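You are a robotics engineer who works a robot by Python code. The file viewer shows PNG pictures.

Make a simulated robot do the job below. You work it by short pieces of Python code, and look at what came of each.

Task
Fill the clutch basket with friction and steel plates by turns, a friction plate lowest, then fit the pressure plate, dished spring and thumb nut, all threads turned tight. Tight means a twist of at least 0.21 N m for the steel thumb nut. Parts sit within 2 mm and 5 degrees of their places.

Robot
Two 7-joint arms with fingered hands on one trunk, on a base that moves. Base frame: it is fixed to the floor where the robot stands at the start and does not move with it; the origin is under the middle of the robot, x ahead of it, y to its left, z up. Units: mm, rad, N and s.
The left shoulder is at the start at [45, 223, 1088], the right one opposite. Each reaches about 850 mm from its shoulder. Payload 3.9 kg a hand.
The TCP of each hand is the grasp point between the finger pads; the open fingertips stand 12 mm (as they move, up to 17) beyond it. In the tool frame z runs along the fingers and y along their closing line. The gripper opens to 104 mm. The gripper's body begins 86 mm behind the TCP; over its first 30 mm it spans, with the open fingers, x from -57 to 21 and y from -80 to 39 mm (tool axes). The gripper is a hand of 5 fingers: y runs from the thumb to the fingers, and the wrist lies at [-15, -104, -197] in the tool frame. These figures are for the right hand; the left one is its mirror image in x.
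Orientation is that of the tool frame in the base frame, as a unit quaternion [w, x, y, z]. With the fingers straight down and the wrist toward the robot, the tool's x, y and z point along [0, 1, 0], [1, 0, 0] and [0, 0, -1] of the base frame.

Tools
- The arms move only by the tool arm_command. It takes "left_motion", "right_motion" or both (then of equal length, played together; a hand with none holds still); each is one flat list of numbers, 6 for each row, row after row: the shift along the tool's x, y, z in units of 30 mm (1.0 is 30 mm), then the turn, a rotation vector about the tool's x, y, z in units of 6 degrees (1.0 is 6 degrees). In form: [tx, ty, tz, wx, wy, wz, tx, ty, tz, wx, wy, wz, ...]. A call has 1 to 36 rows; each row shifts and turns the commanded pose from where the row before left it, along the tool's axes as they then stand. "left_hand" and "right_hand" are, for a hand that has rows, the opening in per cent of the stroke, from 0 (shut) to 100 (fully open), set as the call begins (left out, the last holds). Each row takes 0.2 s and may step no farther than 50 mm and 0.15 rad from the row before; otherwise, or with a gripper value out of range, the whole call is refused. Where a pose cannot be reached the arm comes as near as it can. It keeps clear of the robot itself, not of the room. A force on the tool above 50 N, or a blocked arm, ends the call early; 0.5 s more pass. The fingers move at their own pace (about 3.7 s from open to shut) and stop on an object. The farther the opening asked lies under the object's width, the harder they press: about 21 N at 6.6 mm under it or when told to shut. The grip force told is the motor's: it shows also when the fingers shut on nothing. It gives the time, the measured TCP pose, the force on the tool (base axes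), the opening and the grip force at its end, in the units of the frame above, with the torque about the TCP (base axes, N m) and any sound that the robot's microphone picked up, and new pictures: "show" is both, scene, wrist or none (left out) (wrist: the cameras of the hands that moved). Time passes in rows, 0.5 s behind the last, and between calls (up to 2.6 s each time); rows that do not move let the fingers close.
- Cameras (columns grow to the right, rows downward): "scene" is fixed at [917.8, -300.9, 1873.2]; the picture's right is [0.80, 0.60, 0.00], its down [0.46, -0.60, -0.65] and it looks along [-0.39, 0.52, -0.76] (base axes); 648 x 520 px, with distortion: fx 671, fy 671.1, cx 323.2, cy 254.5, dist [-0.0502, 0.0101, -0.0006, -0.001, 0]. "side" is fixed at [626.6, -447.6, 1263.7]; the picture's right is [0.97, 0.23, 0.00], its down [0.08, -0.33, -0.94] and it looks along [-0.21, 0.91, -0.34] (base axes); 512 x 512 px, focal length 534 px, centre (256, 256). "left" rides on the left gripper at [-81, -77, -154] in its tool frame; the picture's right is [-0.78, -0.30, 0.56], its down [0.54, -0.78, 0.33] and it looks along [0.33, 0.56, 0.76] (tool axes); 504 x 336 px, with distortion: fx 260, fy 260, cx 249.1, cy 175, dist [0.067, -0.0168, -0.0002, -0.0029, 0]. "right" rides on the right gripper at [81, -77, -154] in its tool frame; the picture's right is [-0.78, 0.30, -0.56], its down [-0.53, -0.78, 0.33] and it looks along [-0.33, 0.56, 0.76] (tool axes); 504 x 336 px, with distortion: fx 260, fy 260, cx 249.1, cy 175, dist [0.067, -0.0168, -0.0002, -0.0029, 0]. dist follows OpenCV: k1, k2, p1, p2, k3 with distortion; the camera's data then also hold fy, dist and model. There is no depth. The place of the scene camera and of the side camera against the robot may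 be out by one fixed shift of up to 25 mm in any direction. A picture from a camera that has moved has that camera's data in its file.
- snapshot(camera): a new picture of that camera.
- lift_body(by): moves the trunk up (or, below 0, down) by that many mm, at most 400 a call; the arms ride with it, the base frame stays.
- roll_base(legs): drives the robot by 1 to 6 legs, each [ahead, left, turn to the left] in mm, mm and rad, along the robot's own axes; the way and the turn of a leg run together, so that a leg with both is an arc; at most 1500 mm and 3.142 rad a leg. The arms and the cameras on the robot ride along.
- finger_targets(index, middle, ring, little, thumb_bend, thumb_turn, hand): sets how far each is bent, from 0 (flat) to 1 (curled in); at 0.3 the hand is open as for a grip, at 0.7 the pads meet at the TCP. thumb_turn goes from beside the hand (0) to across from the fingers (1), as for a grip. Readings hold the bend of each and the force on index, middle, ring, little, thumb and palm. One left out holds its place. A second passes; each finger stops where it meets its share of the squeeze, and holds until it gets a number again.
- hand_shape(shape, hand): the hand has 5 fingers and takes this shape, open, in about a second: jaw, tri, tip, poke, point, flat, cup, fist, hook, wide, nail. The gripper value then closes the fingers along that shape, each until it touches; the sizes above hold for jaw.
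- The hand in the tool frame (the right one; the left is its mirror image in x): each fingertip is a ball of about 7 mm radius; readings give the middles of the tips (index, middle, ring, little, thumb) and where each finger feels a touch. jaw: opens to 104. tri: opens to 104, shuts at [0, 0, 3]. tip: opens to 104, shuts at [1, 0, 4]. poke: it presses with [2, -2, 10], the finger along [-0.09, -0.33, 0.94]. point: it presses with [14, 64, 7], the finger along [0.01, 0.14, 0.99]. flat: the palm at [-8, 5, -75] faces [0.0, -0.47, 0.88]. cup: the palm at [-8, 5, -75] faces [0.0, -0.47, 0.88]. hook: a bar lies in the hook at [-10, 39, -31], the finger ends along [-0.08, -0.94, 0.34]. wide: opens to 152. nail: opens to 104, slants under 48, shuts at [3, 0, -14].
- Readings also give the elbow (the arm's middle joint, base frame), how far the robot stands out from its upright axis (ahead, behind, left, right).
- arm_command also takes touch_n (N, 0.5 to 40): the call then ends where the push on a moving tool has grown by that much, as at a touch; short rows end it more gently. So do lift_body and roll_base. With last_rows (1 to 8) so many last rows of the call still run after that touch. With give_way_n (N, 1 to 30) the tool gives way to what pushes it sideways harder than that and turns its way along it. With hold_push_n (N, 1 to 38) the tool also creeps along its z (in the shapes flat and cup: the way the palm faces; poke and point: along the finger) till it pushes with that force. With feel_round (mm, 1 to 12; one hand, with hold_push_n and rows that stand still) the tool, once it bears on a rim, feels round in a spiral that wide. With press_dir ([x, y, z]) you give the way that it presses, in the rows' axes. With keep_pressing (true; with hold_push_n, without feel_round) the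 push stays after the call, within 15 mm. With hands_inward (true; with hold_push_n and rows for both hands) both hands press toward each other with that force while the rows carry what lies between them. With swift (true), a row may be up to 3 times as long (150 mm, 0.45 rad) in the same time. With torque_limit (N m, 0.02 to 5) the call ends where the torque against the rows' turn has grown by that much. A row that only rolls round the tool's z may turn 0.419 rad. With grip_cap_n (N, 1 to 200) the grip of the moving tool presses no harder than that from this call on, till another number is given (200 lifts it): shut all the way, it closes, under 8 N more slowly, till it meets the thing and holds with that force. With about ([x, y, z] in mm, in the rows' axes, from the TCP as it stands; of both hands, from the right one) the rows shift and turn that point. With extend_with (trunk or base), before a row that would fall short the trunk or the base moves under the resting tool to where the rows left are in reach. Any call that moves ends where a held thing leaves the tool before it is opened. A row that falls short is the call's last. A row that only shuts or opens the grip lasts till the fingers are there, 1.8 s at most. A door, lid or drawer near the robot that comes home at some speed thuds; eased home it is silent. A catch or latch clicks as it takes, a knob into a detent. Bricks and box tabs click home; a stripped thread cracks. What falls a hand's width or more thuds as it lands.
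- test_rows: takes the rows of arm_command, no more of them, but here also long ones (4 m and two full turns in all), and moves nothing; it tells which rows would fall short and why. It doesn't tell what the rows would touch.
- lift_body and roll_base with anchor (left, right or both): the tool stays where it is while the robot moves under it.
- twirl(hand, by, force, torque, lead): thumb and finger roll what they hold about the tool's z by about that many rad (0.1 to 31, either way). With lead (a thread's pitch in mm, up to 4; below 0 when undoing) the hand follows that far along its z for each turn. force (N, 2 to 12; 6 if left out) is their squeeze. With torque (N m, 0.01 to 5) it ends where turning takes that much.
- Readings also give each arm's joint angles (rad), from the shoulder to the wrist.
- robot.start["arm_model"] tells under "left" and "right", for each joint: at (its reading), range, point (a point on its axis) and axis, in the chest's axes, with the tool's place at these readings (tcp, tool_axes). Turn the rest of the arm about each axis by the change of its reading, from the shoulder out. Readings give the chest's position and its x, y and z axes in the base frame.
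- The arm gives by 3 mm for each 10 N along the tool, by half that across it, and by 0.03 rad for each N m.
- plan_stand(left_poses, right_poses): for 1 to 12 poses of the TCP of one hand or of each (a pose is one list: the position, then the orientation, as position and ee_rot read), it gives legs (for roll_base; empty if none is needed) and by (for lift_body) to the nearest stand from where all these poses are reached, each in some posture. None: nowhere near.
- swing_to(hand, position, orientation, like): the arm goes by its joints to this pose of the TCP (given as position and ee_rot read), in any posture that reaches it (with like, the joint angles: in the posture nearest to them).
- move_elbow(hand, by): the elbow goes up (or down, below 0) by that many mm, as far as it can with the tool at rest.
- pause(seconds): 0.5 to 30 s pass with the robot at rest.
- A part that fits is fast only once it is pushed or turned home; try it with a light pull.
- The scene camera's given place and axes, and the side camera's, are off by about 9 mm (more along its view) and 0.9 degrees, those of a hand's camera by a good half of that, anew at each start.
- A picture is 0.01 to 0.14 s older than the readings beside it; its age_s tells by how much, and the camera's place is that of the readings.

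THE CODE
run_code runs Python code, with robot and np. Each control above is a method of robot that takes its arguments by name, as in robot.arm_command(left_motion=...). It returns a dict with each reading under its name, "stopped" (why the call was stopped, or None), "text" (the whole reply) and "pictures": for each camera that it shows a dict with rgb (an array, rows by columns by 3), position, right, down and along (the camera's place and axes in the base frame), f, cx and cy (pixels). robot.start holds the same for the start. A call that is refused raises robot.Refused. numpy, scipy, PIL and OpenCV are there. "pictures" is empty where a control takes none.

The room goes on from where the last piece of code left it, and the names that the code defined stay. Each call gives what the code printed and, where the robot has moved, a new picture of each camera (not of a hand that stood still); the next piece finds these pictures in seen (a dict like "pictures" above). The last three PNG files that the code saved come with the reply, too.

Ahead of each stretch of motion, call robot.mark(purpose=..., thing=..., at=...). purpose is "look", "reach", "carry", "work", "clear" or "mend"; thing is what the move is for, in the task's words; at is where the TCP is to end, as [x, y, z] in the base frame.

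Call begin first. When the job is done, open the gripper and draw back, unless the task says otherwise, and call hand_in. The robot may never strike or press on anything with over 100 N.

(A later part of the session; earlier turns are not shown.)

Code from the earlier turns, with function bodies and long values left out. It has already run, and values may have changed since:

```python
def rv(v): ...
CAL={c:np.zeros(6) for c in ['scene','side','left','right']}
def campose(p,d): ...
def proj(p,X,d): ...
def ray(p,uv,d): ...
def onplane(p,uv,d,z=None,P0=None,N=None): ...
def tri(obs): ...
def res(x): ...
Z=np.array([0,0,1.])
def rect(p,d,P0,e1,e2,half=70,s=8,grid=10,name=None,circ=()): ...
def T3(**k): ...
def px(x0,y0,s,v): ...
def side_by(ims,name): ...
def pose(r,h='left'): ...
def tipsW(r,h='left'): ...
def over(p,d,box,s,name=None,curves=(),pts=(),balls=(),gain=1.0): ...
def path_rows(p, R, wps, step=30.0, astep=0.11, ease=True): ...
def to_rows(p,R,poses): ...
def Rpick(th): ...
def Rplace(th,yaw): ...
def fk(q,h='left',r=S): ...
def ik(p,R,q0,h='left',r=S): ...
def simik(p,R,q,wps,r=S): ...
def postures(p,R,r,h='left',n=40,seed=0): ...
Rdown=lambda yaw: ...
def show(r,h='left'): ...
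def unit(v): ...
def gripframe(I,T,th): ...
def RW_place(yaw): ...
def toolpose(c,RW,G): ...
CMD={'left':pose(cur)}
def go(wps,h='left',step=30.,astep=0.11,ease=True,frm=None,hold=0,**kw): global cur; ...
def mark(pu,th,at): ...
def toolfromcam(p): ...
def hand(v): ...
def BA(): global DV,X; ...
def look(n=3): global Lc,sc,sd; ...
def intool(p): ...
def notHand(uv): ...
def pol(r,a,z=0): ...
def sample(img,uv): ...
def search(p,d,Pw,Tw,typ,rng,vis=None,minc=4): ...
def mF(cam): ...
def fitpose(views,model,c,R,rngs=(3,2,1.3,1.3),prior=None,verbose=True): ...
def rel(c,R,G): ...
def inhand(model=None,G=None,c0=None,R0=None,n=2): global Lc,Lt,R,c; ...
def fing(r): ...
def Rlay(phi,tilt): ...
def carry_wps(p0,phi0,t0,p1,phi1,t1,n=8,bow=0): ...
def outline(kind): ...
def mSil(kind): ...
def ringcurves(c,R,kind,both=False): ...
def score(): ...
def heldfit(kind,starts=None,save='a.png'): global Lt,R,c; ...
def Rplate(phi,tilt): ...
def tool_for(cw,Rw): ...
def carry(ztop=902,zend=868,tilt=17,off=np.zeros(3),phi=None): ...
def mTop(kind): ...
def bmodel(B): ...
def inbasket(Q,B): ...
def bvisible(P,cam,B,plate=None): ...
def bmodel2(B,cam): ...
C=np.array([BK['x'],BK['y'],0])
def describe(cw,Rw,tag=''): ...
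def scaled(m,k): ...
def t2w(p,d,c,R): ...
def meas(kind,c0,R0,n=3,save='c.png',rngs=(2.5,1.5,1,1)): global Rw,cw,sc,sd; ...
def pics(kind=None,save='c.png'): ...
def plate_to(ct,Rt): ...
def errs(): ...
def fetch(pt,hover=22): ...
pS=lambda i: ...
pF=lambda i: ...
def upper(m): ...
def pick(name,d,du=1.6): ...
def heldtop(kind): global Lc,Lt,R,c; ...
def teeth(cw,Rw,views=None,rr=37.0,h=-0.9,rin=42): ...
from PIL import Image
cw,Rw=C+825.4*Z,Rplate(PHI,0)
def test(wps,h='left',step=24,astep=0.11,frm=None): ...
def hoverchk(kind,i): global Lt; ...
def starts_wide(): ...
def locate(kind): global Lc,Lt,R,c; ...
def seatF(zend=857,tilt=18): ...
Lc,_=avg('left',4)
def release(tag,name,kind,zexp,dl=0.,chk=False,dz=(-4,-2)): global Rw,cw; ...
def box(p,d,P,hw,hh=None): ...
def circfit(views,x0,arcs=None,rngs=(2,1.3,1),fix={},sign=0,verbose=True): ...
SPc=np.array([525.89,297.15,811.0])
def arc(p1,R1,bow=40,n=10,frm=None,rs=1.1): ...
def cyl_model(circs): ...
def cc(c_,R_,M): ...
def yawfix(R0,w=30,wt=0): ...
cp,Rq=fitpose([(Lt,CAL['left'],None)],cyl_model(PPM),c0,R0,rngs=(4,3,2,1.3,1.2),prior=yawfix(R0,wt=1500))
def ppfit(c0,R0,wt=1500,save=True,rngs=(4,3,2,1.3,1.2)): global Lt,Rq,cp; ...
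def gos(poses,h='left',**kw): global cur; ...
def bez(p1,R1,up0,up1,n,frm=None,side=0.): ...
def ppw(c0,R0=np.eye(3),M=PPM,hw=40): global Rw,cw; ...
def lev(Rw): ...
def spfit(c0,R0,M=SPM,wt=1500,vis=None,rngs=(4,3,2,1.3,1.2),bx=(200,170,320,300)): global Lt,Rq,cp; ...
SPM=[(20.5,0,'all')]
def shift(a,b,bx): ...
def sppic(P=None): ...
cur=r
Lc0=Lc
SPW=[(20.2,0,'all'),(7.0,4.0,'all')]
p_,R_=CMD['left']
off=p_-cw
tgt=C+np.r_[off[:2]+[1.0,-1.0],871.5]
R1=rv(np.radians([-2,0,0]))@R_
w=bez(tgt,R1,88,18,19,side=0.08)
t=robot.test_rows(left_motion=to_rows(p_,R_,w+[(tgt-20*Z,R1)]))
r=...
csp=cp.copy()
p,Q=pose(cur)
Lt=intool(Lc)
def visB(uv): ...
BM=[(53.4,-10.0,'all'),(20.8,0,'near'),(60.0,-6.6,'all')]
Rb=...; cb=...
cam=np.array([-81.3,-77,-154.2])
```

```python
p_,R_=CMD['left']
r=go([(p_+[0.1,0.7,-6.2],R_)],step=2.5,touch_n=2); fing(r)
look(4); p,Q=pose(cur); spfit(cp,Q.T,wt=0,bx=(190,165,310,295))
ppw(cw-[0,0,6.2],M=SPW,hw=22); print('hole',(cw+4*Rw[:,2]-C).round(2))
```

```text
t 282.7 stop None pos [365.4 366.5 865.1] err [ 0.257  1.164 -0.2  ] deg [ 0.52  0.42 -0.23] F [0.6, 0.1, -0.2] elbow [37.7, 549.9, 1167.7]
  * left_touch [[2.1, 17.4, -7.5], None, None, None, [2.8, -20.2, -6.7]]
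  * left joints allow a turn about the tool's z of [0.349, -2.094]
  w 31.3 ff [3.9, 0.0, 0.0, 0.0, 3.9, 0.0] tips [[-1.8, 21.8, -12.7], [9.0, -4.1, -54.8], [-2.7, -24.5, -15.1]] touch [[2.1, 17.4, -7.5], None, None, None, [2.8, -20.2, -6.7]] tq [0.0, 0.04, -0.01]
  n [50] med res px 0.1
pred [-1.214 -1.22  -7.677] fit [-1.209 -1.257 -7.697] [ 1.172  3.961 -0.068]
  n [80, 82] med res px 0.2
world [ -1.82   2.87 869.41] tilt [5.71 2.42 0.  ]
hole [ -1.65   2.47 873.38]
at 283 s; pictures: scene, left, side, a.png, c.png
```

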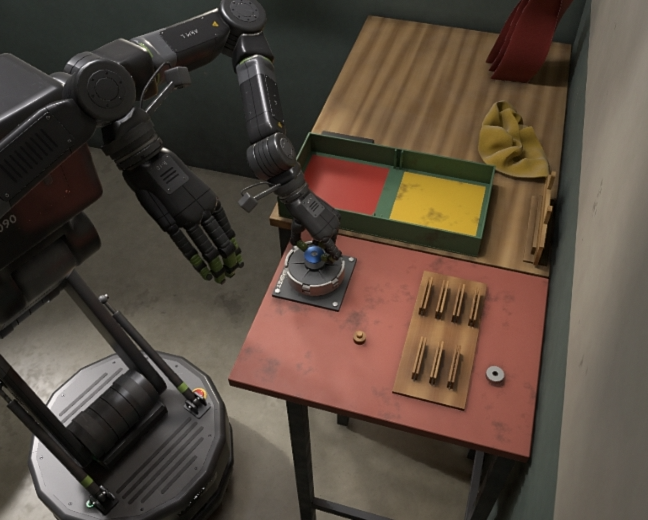

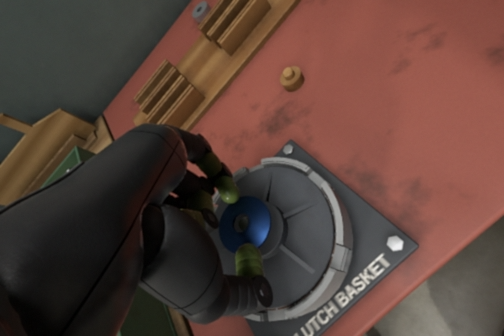

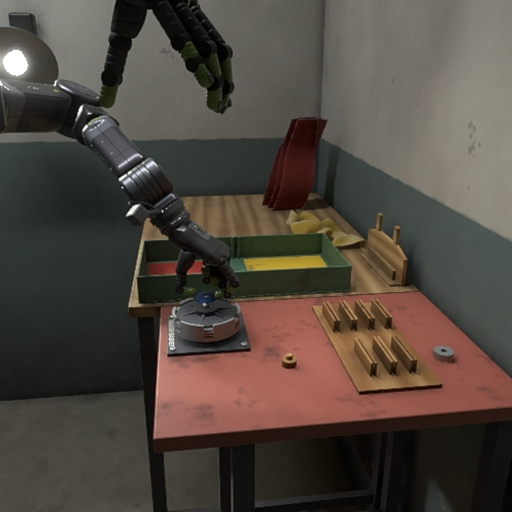

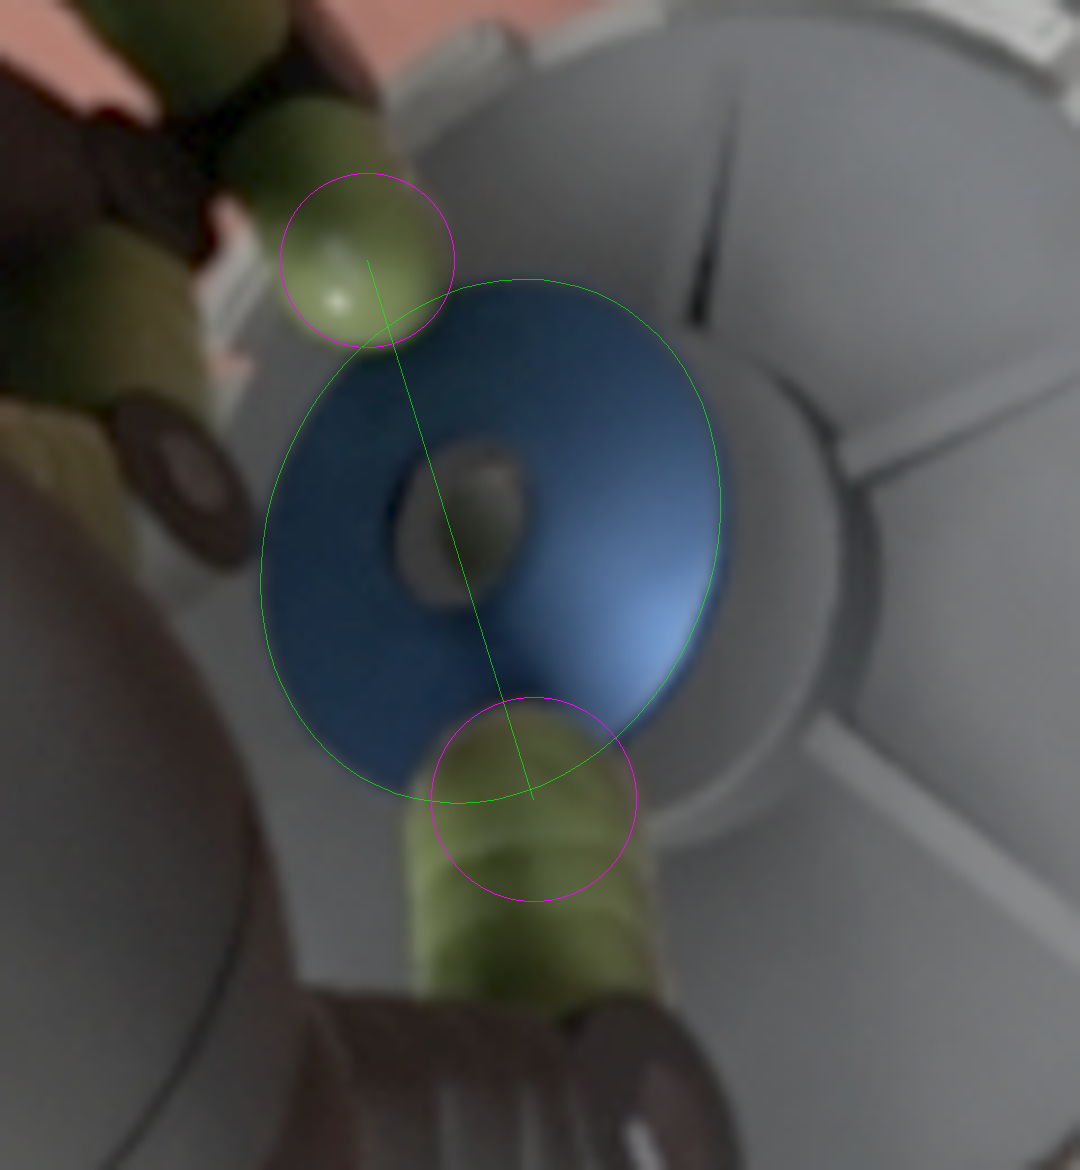

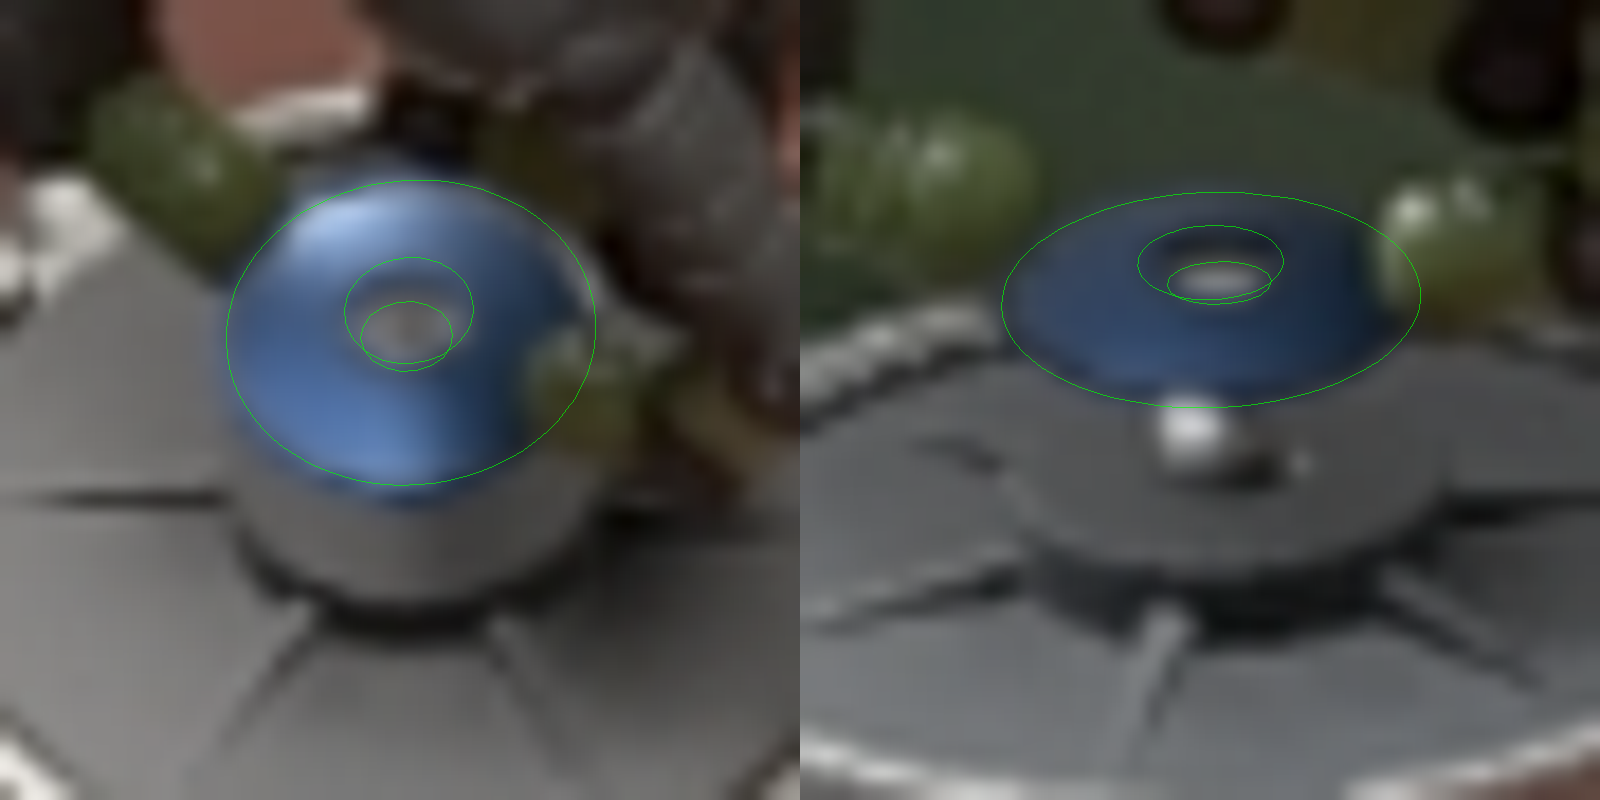

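```python
p_,R_=CMD['left']; d=np.array([0.3,-1.5,0])
r=go([(p_+d,R_),(p_+d-3*Z,R_),(p_+d-11.5*Z,R_)],step=2,touch_n=2); fing(r)
look(4); p,Q=pose(cur); spfit(cp,Q.T,wt=0,bx=(190,165,310,295))
ppw(C+(p[2]+5)*Z,M=SPW,hw=22); print('hole',(cw+4*Rw[:,2]-C).round(2))
```

```text
t 284.0 stop stopped in row 4 (left hand): the force on the tool changed by as much as was asked; the commanded pose now lies on the row's line, as far along as the tool got pos [365.6 363.4 864.9] err [ 0.157 -0.436 11.1  ] deg [ 0.36  0.41 -0.23] F [0.9, -0.1, -0.7] elbow [36.2, 548.0, 1161.8]
  * left_touch [[2.2, 18.1, -7.3], None, None, None, [1.8, -19.0, -6.9]]
  * left joints allow a turn about the tool's z of [0.349, -2.094]
  * stopped in row 4 (left hand) the force on the tool changed by as much as was asked; the commanded pose now lies on the row's line, as far along as the tool got
  w 31.4 ff [4.1, 0.0, 0.0, 0.0, 4.3, 0.0] tips [[-1.8, 21.8, -12.7], [9.0, -4.1, -54.8], [-2.7, -24.5, -15.1]] touch [[2.2, 18.1, -7.3], None, None, None, [1.8, -19.0, -6.9]] tq [0.02, -0.03, 0.02]
  n [48] med res px 0.11
pred [-1.209 -1.257 -7.697] fit [-0.331 -1.211 -7.53 ] [ 1.056 11.297 -0.138]
  n [79, 79] med res px 0.2
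world [  0.51  -0.62 869.67] tilt [10.83  4.14 -0.01]
hole [  0.79  -1.37 873.59]
at 284 s; pictures: scene, left, side, a.png, c.png
```

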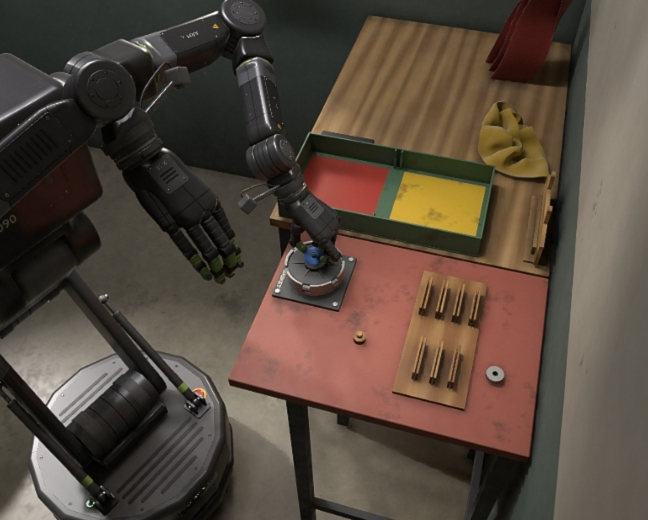

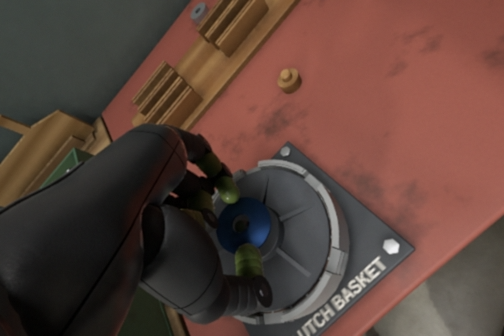

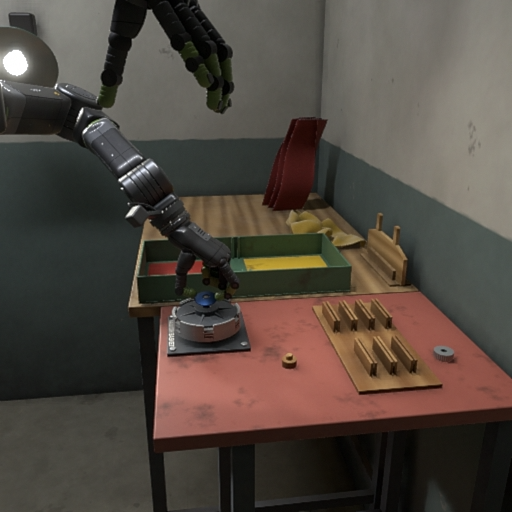

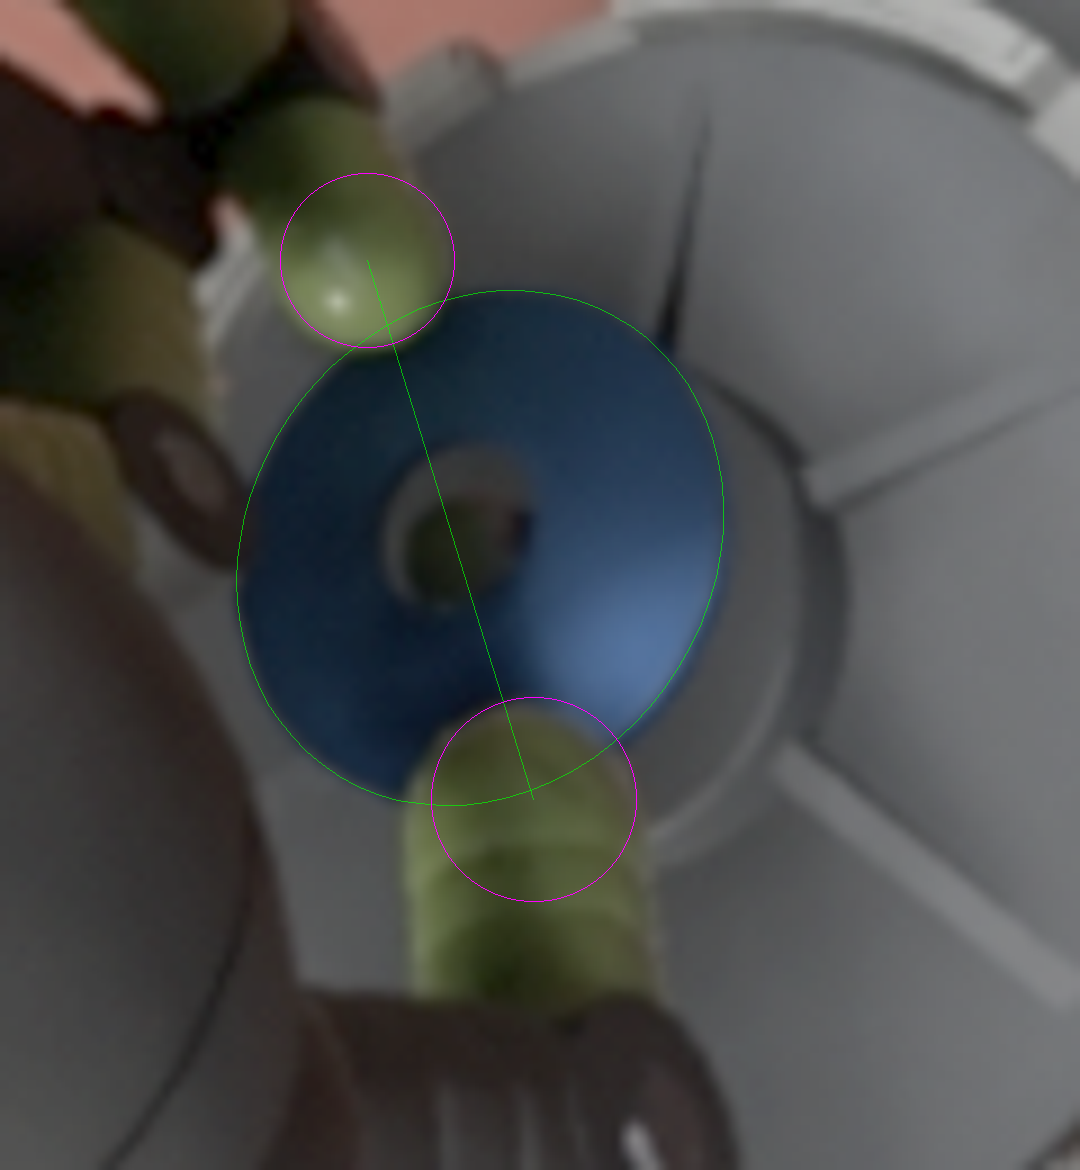

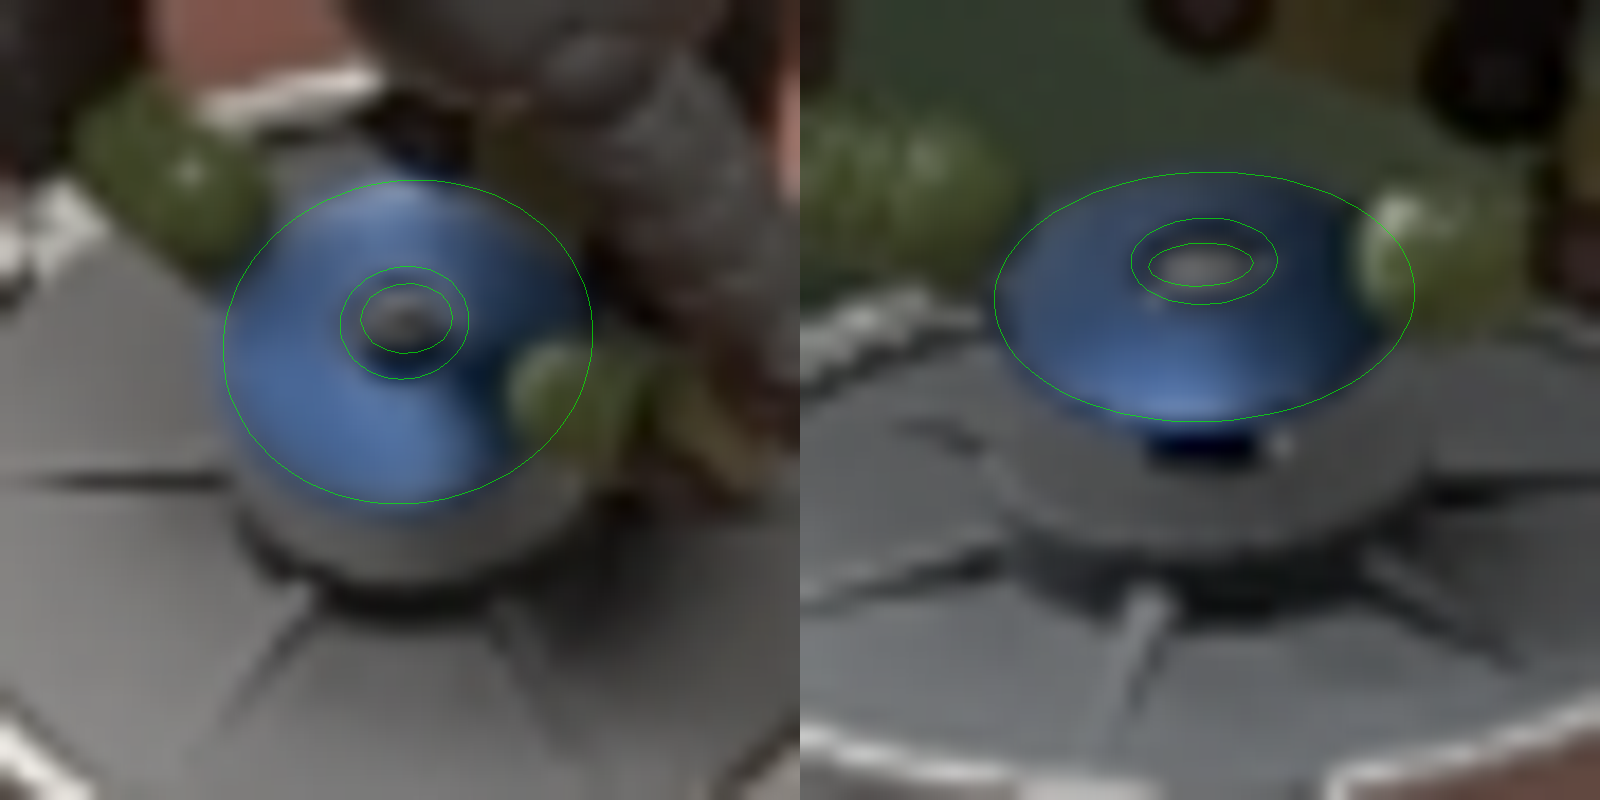

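```python
p_,R_=CMD['left']; d=np.array([-0.6,0.5,0])
r=go([(p_+d,R_)],step=2); fing(r)
look(4); p,Q=pose(cur); spfit(cp,Rq,wt=0,bx=(190,165,310,295))
ppw(cw+d,Rw,M=SPW,hw=22); print('hole',(cw+4*Rw[:,2]-C).round(2))
```

```text
t 284.5 stop None pos [365.3 363.8 864.9] err [ 0.3 -0.1  0. ] deg [ 0.08  0.08 -0.  ] F [0.2, 0.5, 0.9] elbow [35.0, 549.9, 1163.9]
  * left_touch [[2.7, 18.2, -7.5], None, None, None, [1.6, -19.1, -6.6]]
  * left joints allow a turn about the tool's z of [0.349, -2.094]
  w 31.4 ff [4.0, 0.0, 0.0, 0.0, 3.9, 0.1] tips [[-1.8, 21.8, -12.7], [9.0, -4.1, -54.8], [-2.7, -24.5, -15.1]] touch [[2.7, 18.2, -7.5], None, None, None, [1.6, -19.1, -6.6]] tq [0.04, 0.0, -0.03]
  n [48] med res px 0.1
pred [-0.331 -1.211 -7.53 ] fit [-0.54  -1.17  -7.597] [ 0.532  1.034 -0.113]
  n [81, 81] med res px 0.2
world [  0.51   0.21 869.63] tilt [12.05  4.56  0.  ]
hole [  0.82  -0.63 873.53]
at 285 s; pictures: scene, side, a.png, c.png
```

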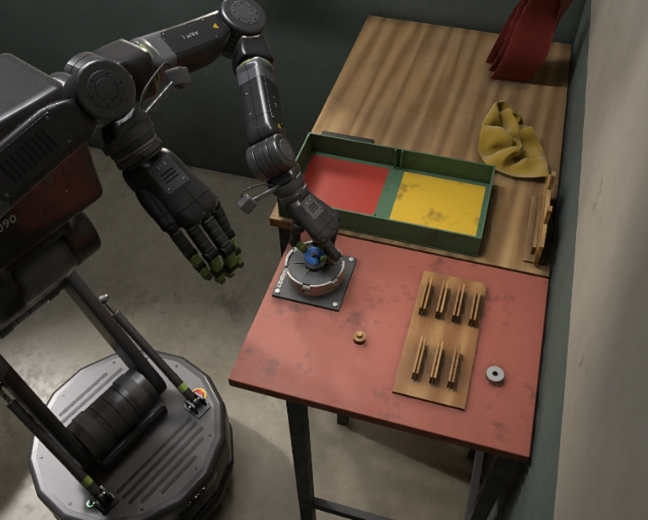

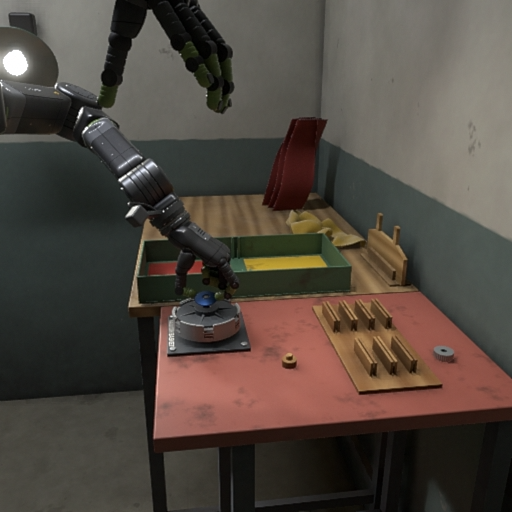

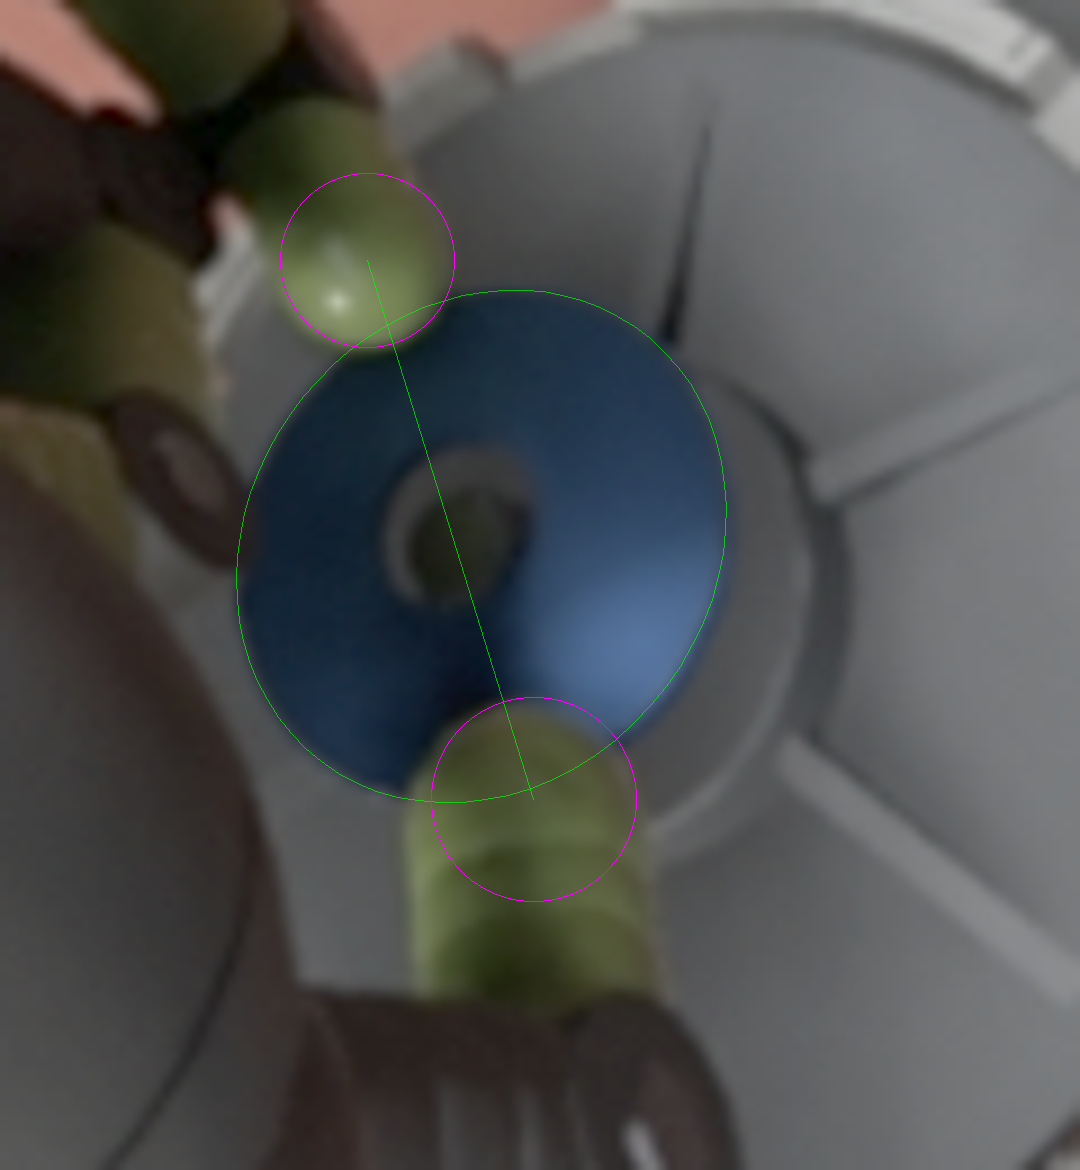

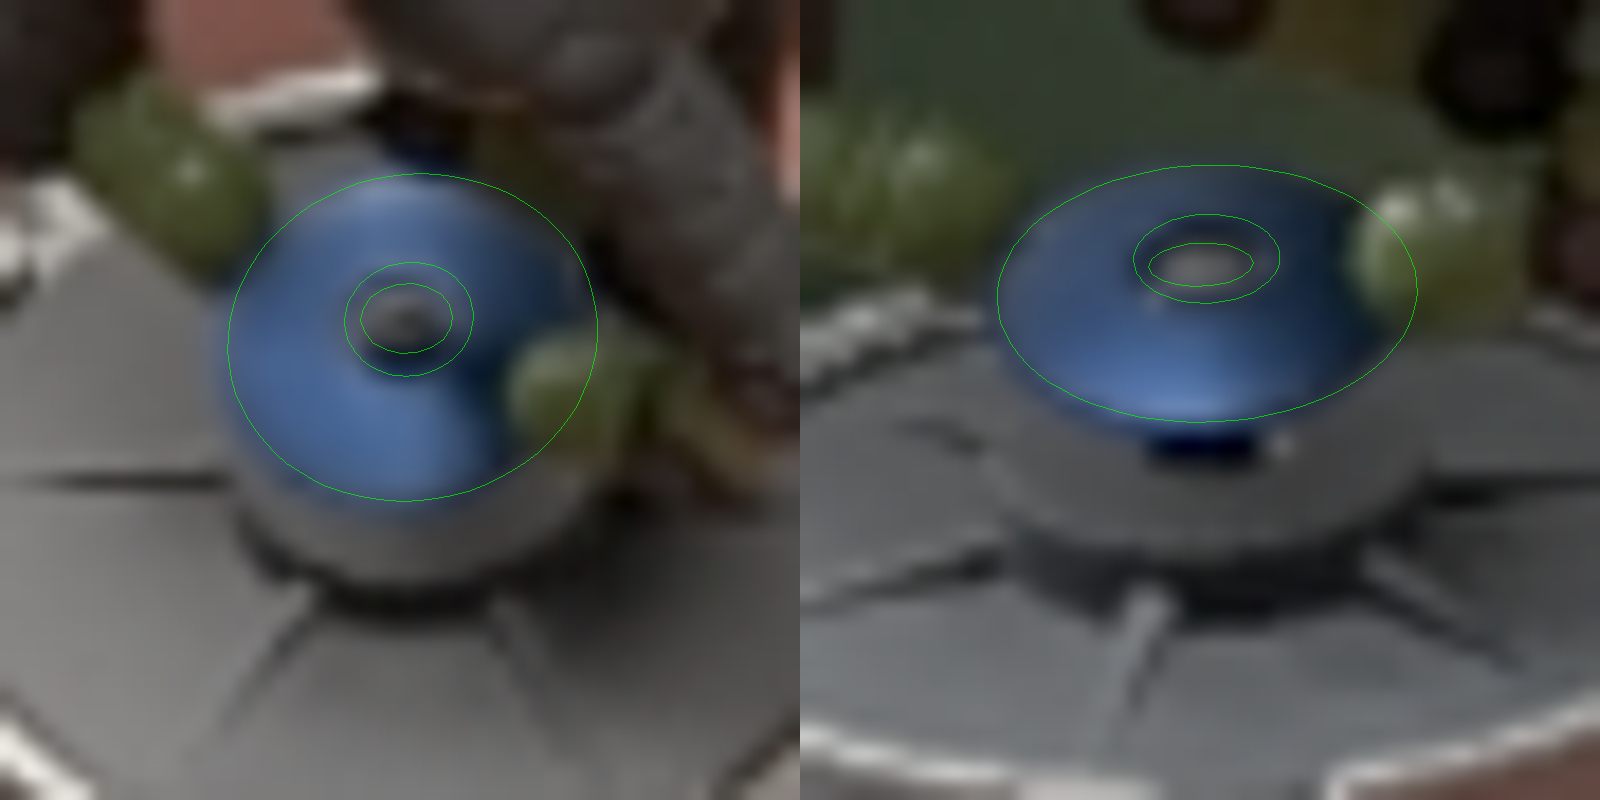

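```python
look(4)
print(cur['left_fingertips'], cur.get('left_opening'))
ppw(cw,Rw,M=SPW,hw=30)
spfit(cp,Rq,M=SPM) if False else None
Image.fromarray(Lc['rgb']).resize((1008,672),Image.LANCZOS).save('a.png')
print(cp,Rq)
```

```text
[[-1.8, 21.8, -12.7], [9.0, -4.1, -54.8], [24.6, -6.2, -61.8], [36.1, -7.2, -67.6], [-2.7, -24.5, -15.1]] None
  n [81, 81] med res px 0.2
world [  0.46   0.22 869.61] tilt [12.05  4.5  -0.  ]
[-0.54  -1.17  -7.597] [[-0.077  0.968 -0.241]
 [ 0.996  0.083  0.018]
 [ 0.038 -0.238 -0.97 ]]
at 285 s; pictures: c.png, a.png
```

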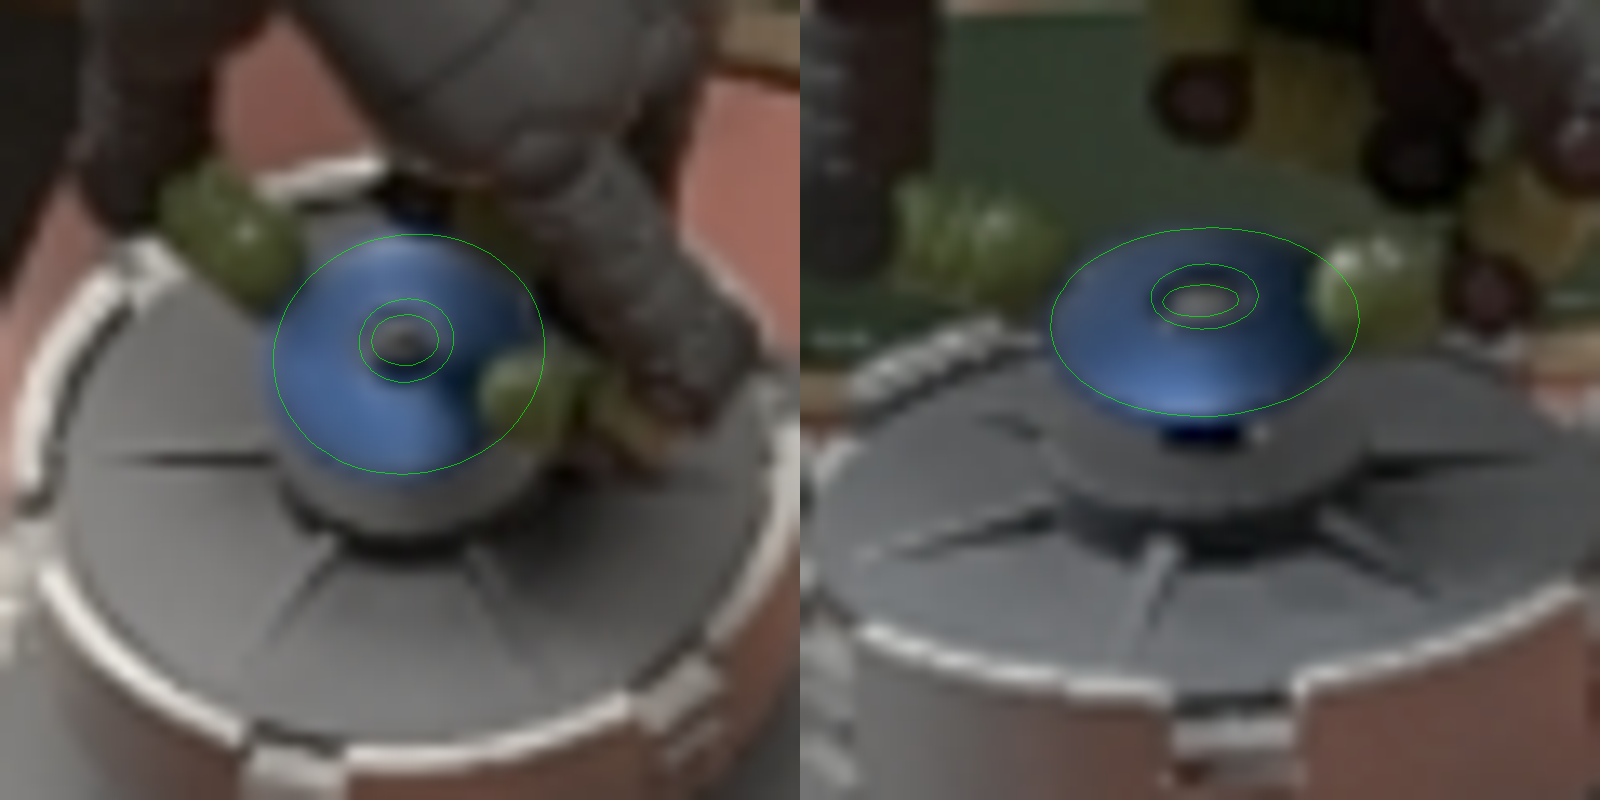

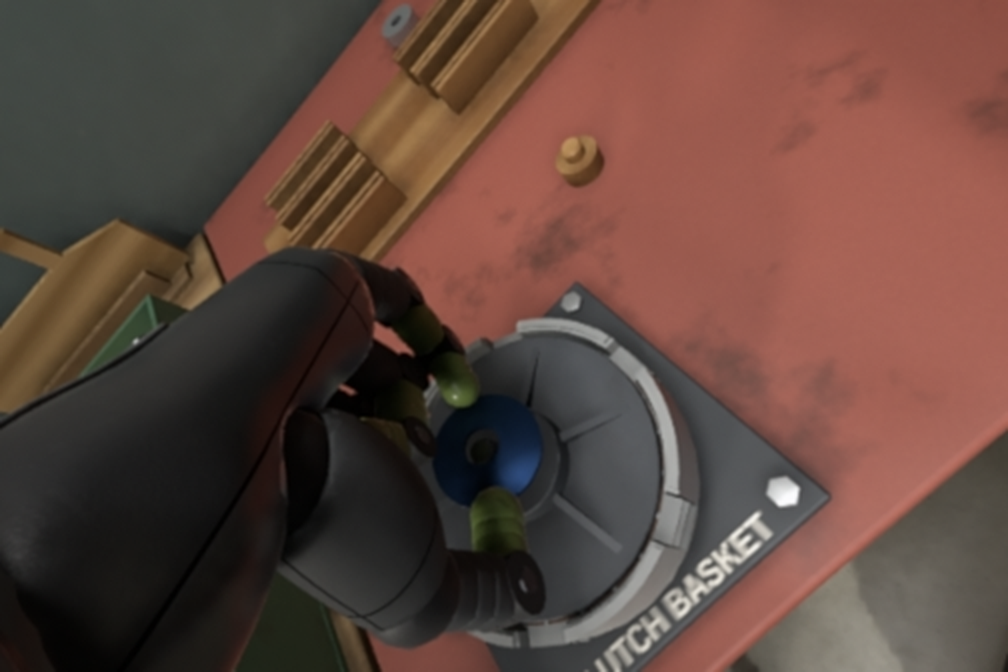

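```python
p0,R0=CMD['left']
p1=p0+np.array([-0.5,0.4,-11.2])
mark('carry','dished spring',p1)
ps=[(p0+np.array([-0.25,0.2,-0.8]),R0),(p0+np.array([-0.5,0.4,-2.2]),R0)]+[(p0+np.array([-0.5,0.4,-z]),R0) for z in (4.2,6.5,8.8,10.4,11.2)]
r=gos(ps,touch_n=2.5)
fing(r)
look(3)
ppw(cw+(CMD['left'][0]-p0),Rw,M=SPW,hw=30)
Image.fromarray(Lc['rgb']).resize((1008,672),Image.LANCZOS).save('a.png')
```

```text
t 286.2 stop None pos [365.5 364.  853.6] err [ 1.  -0.3 -0.1] deg [ 0.08  0.08 -0.  ] F [1.0, 0.4, 0.5] elbow [34.1, 548.8, 1156.2]
  * left joints allow a turn about the tool's z of [0.349, -2.094]
  w 31.4 ff [4.4, 0.0, 0.1, 0.0, 4.0, 0.1] tips [[-1.8, 21.8, -12.7], [9.0, -4.1, -54.8], [-2.7, -24.5, -15.1]] touch [[2.2, 18.0, -7.1], None, None, None, [1.7, -18.7, -6.9]] tq [0.01, 0.0, -0.01]
  n [73, 74] med res px 0.29
world [  1.96  -4.11 862.08] tilt [16.15  4.81  0.01]
at 286 s; pictures: scene, left, side, c.png, a.png
```

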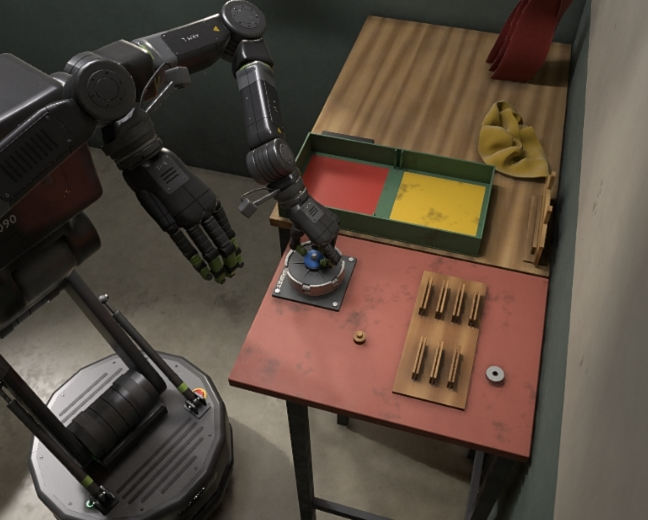

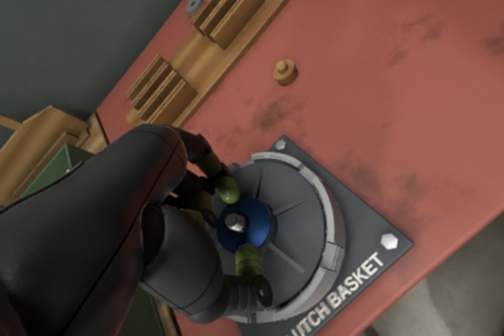

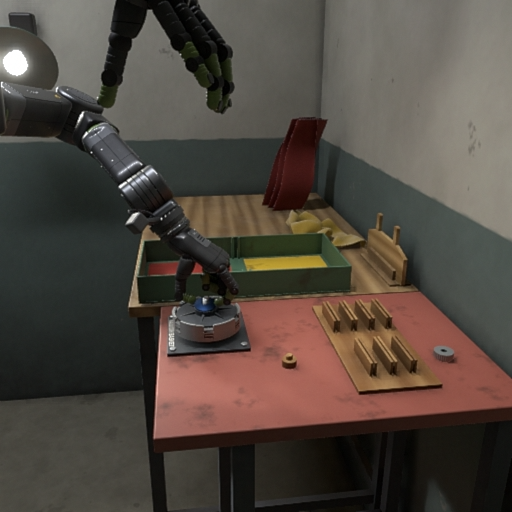

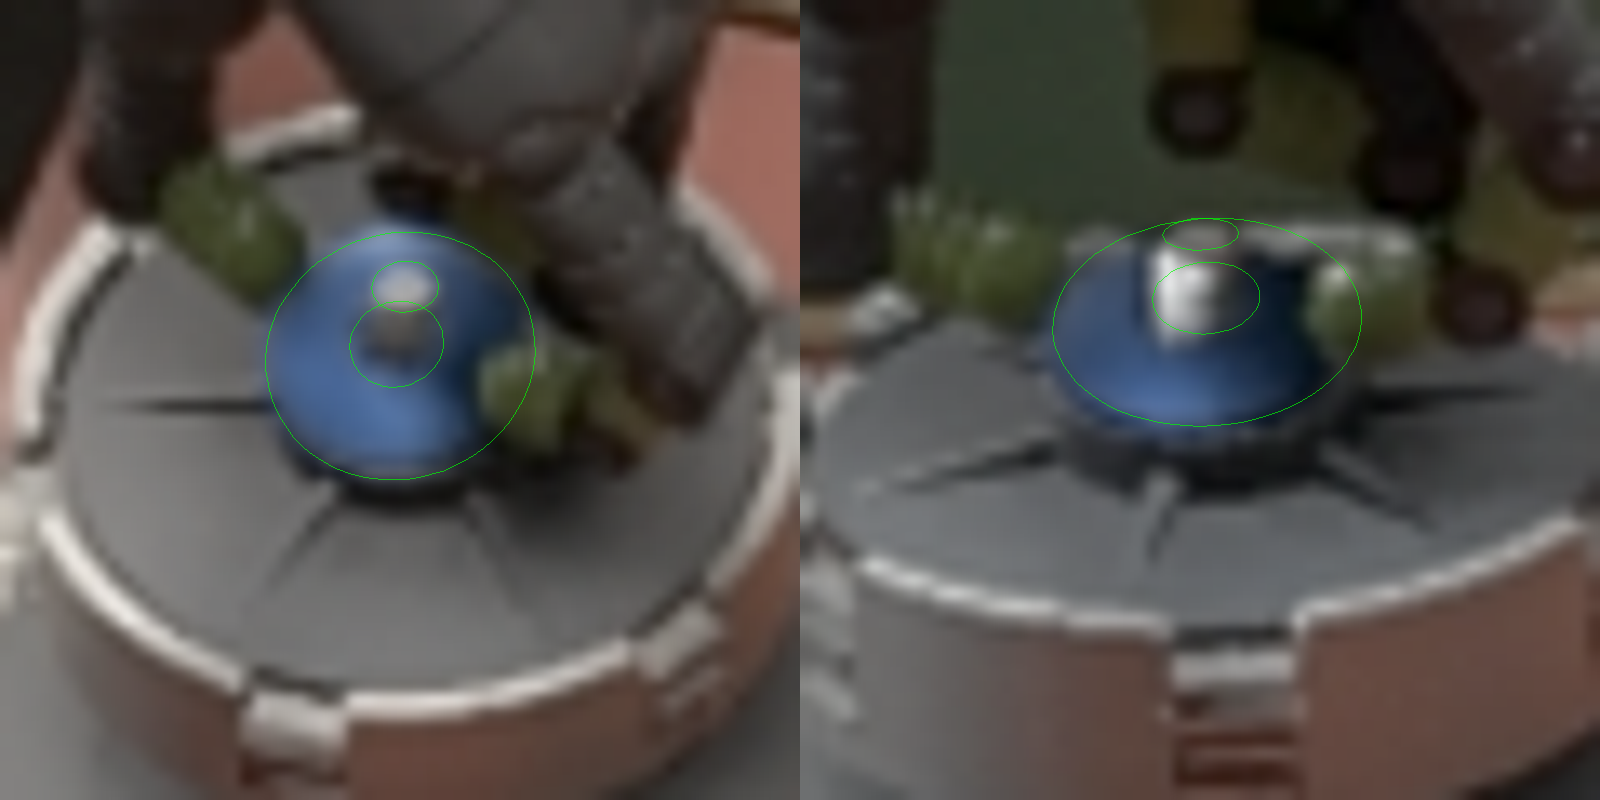

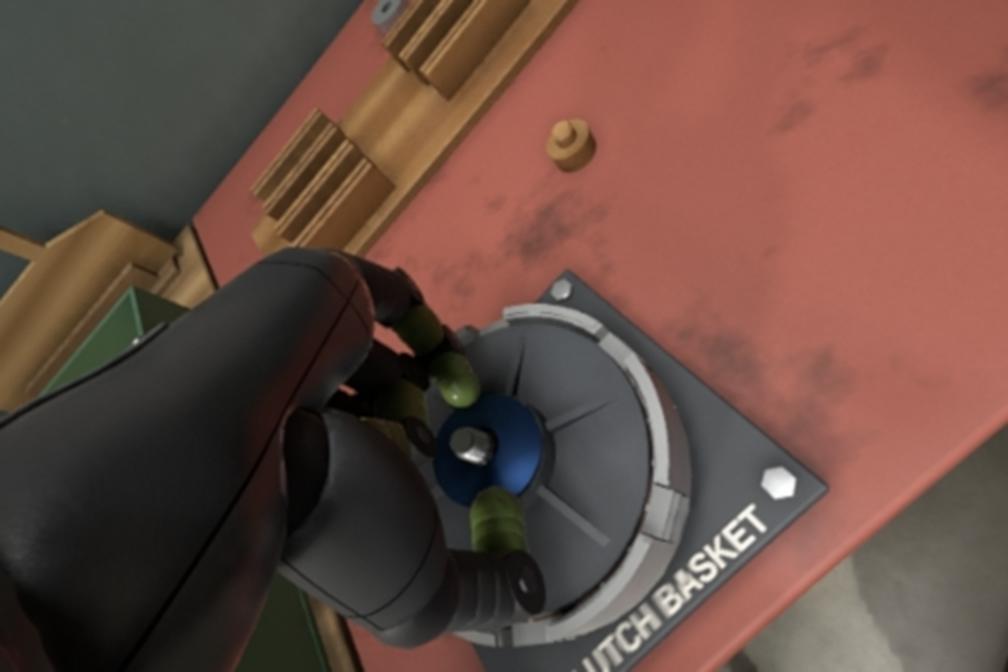

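```python
p0,R0=CMD['left']
p1=p0+np.array([0,0,46.])
mark('clear','dished spring',p1)
ps=[(p0,R0)]*5+[(p0+z*Z,R0) for z in (3,10,21,33,42,46)]
r=gos(ps,left_hand=43)
fing(r)
look(4)
ppw(C+853.5*Z,M=SPW,hw=30)
Image.fromarray(Lc['rgb']).resize((1008,672),Image.LANCZOS).save('a.png')
print(r['text'])
```

```text
t 289.7 stop None pos [364.8 365.2 899.5] err [ 0.3  0.9 -0.2] deg [ 0.08 -0.08  0.  ] F [0.8, 0.5, -0.5] elbow [33.4, 550.7, 1195.9]
  * left joints allow a turn about the tool's z of [0.349, -1.92]
  w 45.6 ff [0.1, 0.0, 0.0, 0.0, 0.0, 0.0] tips [[-0.7, 30.4, -14.0], [9.0, -4.5, -47.4], [-1.3, -30.4, -15.0]] touch None tq [0.02, -0.03, -0.02]
  n [79, 80] med res px 0.21
world [  0.48  -0.43 854.04] tilt [1.62 6.93 0.  ]
clock: 289.7
left_position: [364.8, 365.2, 899.5]
left_ee_rot: [0.007, 0.677, 0.736, -0.012]
left_wrist_force: [0.8, 0.5, -0.5]
left_ft_torque: [0.02, -0.03, -0.02]
left_gripper_width: 45.6
left_finger_force: 0.1
left_shape: nail
left_bend: [0.62, 0.93, 0.95, 0.96, 0.4, 1.0]
left_finger forces: [0.1, 0.0, 0.0, 0.0, 0.0, 0.0]
left_fingertips: [[-0.7, 30.4, -14.0], [9.0, -4.5, -47.4], [25.5, -7.0, -55.1], [37.0, -9.4, -61.8], [-1.3, -30.4, -15.0]]
left_joint angles: [0.094, 1.578, -0.478, 2.26, 0.726, -0.862, 1.119]
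left_elbow: [33.4, 550.7, 1195.9]
right_position: [432.3, 59.1, 1226.1]
right_ee_rot: [0.001, 0.707, 0.707, 0.002]
right_wrist_force: [0.1, 0.2, 0.5]
right_ft_torque: [-0.03, -0.01, -0.02]
right_gripper_width: 103.6
right_finger_force: 0.0
right_shape: jaw
right_bend: [0.3, 0.3, 0.3, 0.3, 0.3, 0.97]
right_finger forces: [0.1, 0.0, 0.0, 0.0, 0.0, 0.0]
right_fingertips: [[6.4, 57.9, 2.1], [-10.7, 59.0, 3.6], [-27.7, 59.0, -0.5], [-42.6, 56.6, -19.3], [-0.2, -59.3, 2.2]]
right_joint angles: [2.082, 0.157, -1.419, 1.621, -1.723, 1.702, -1.696]
right_elbow: [303.8, -253.5, 1357.2]
left joints allow a turn about the tool's z of: [0.349, -1.92]
trunk travel left (down, up): [-318.0, 74.0]
robot x, y, heading: [0.6, 1.5, 0.001]
stands out: [508.0, 357.0, 620.0, 311.0]
chest position: [-22.5, 2.5, 1203.0]
chest axes: [[0.9998, 0.0, -0.0216], [0.0, 1.0, -0.0021], [0.0216, 0.0021, 0.9998]]
at 290 s; pictures: scene, left, side, c.png, a.png
```

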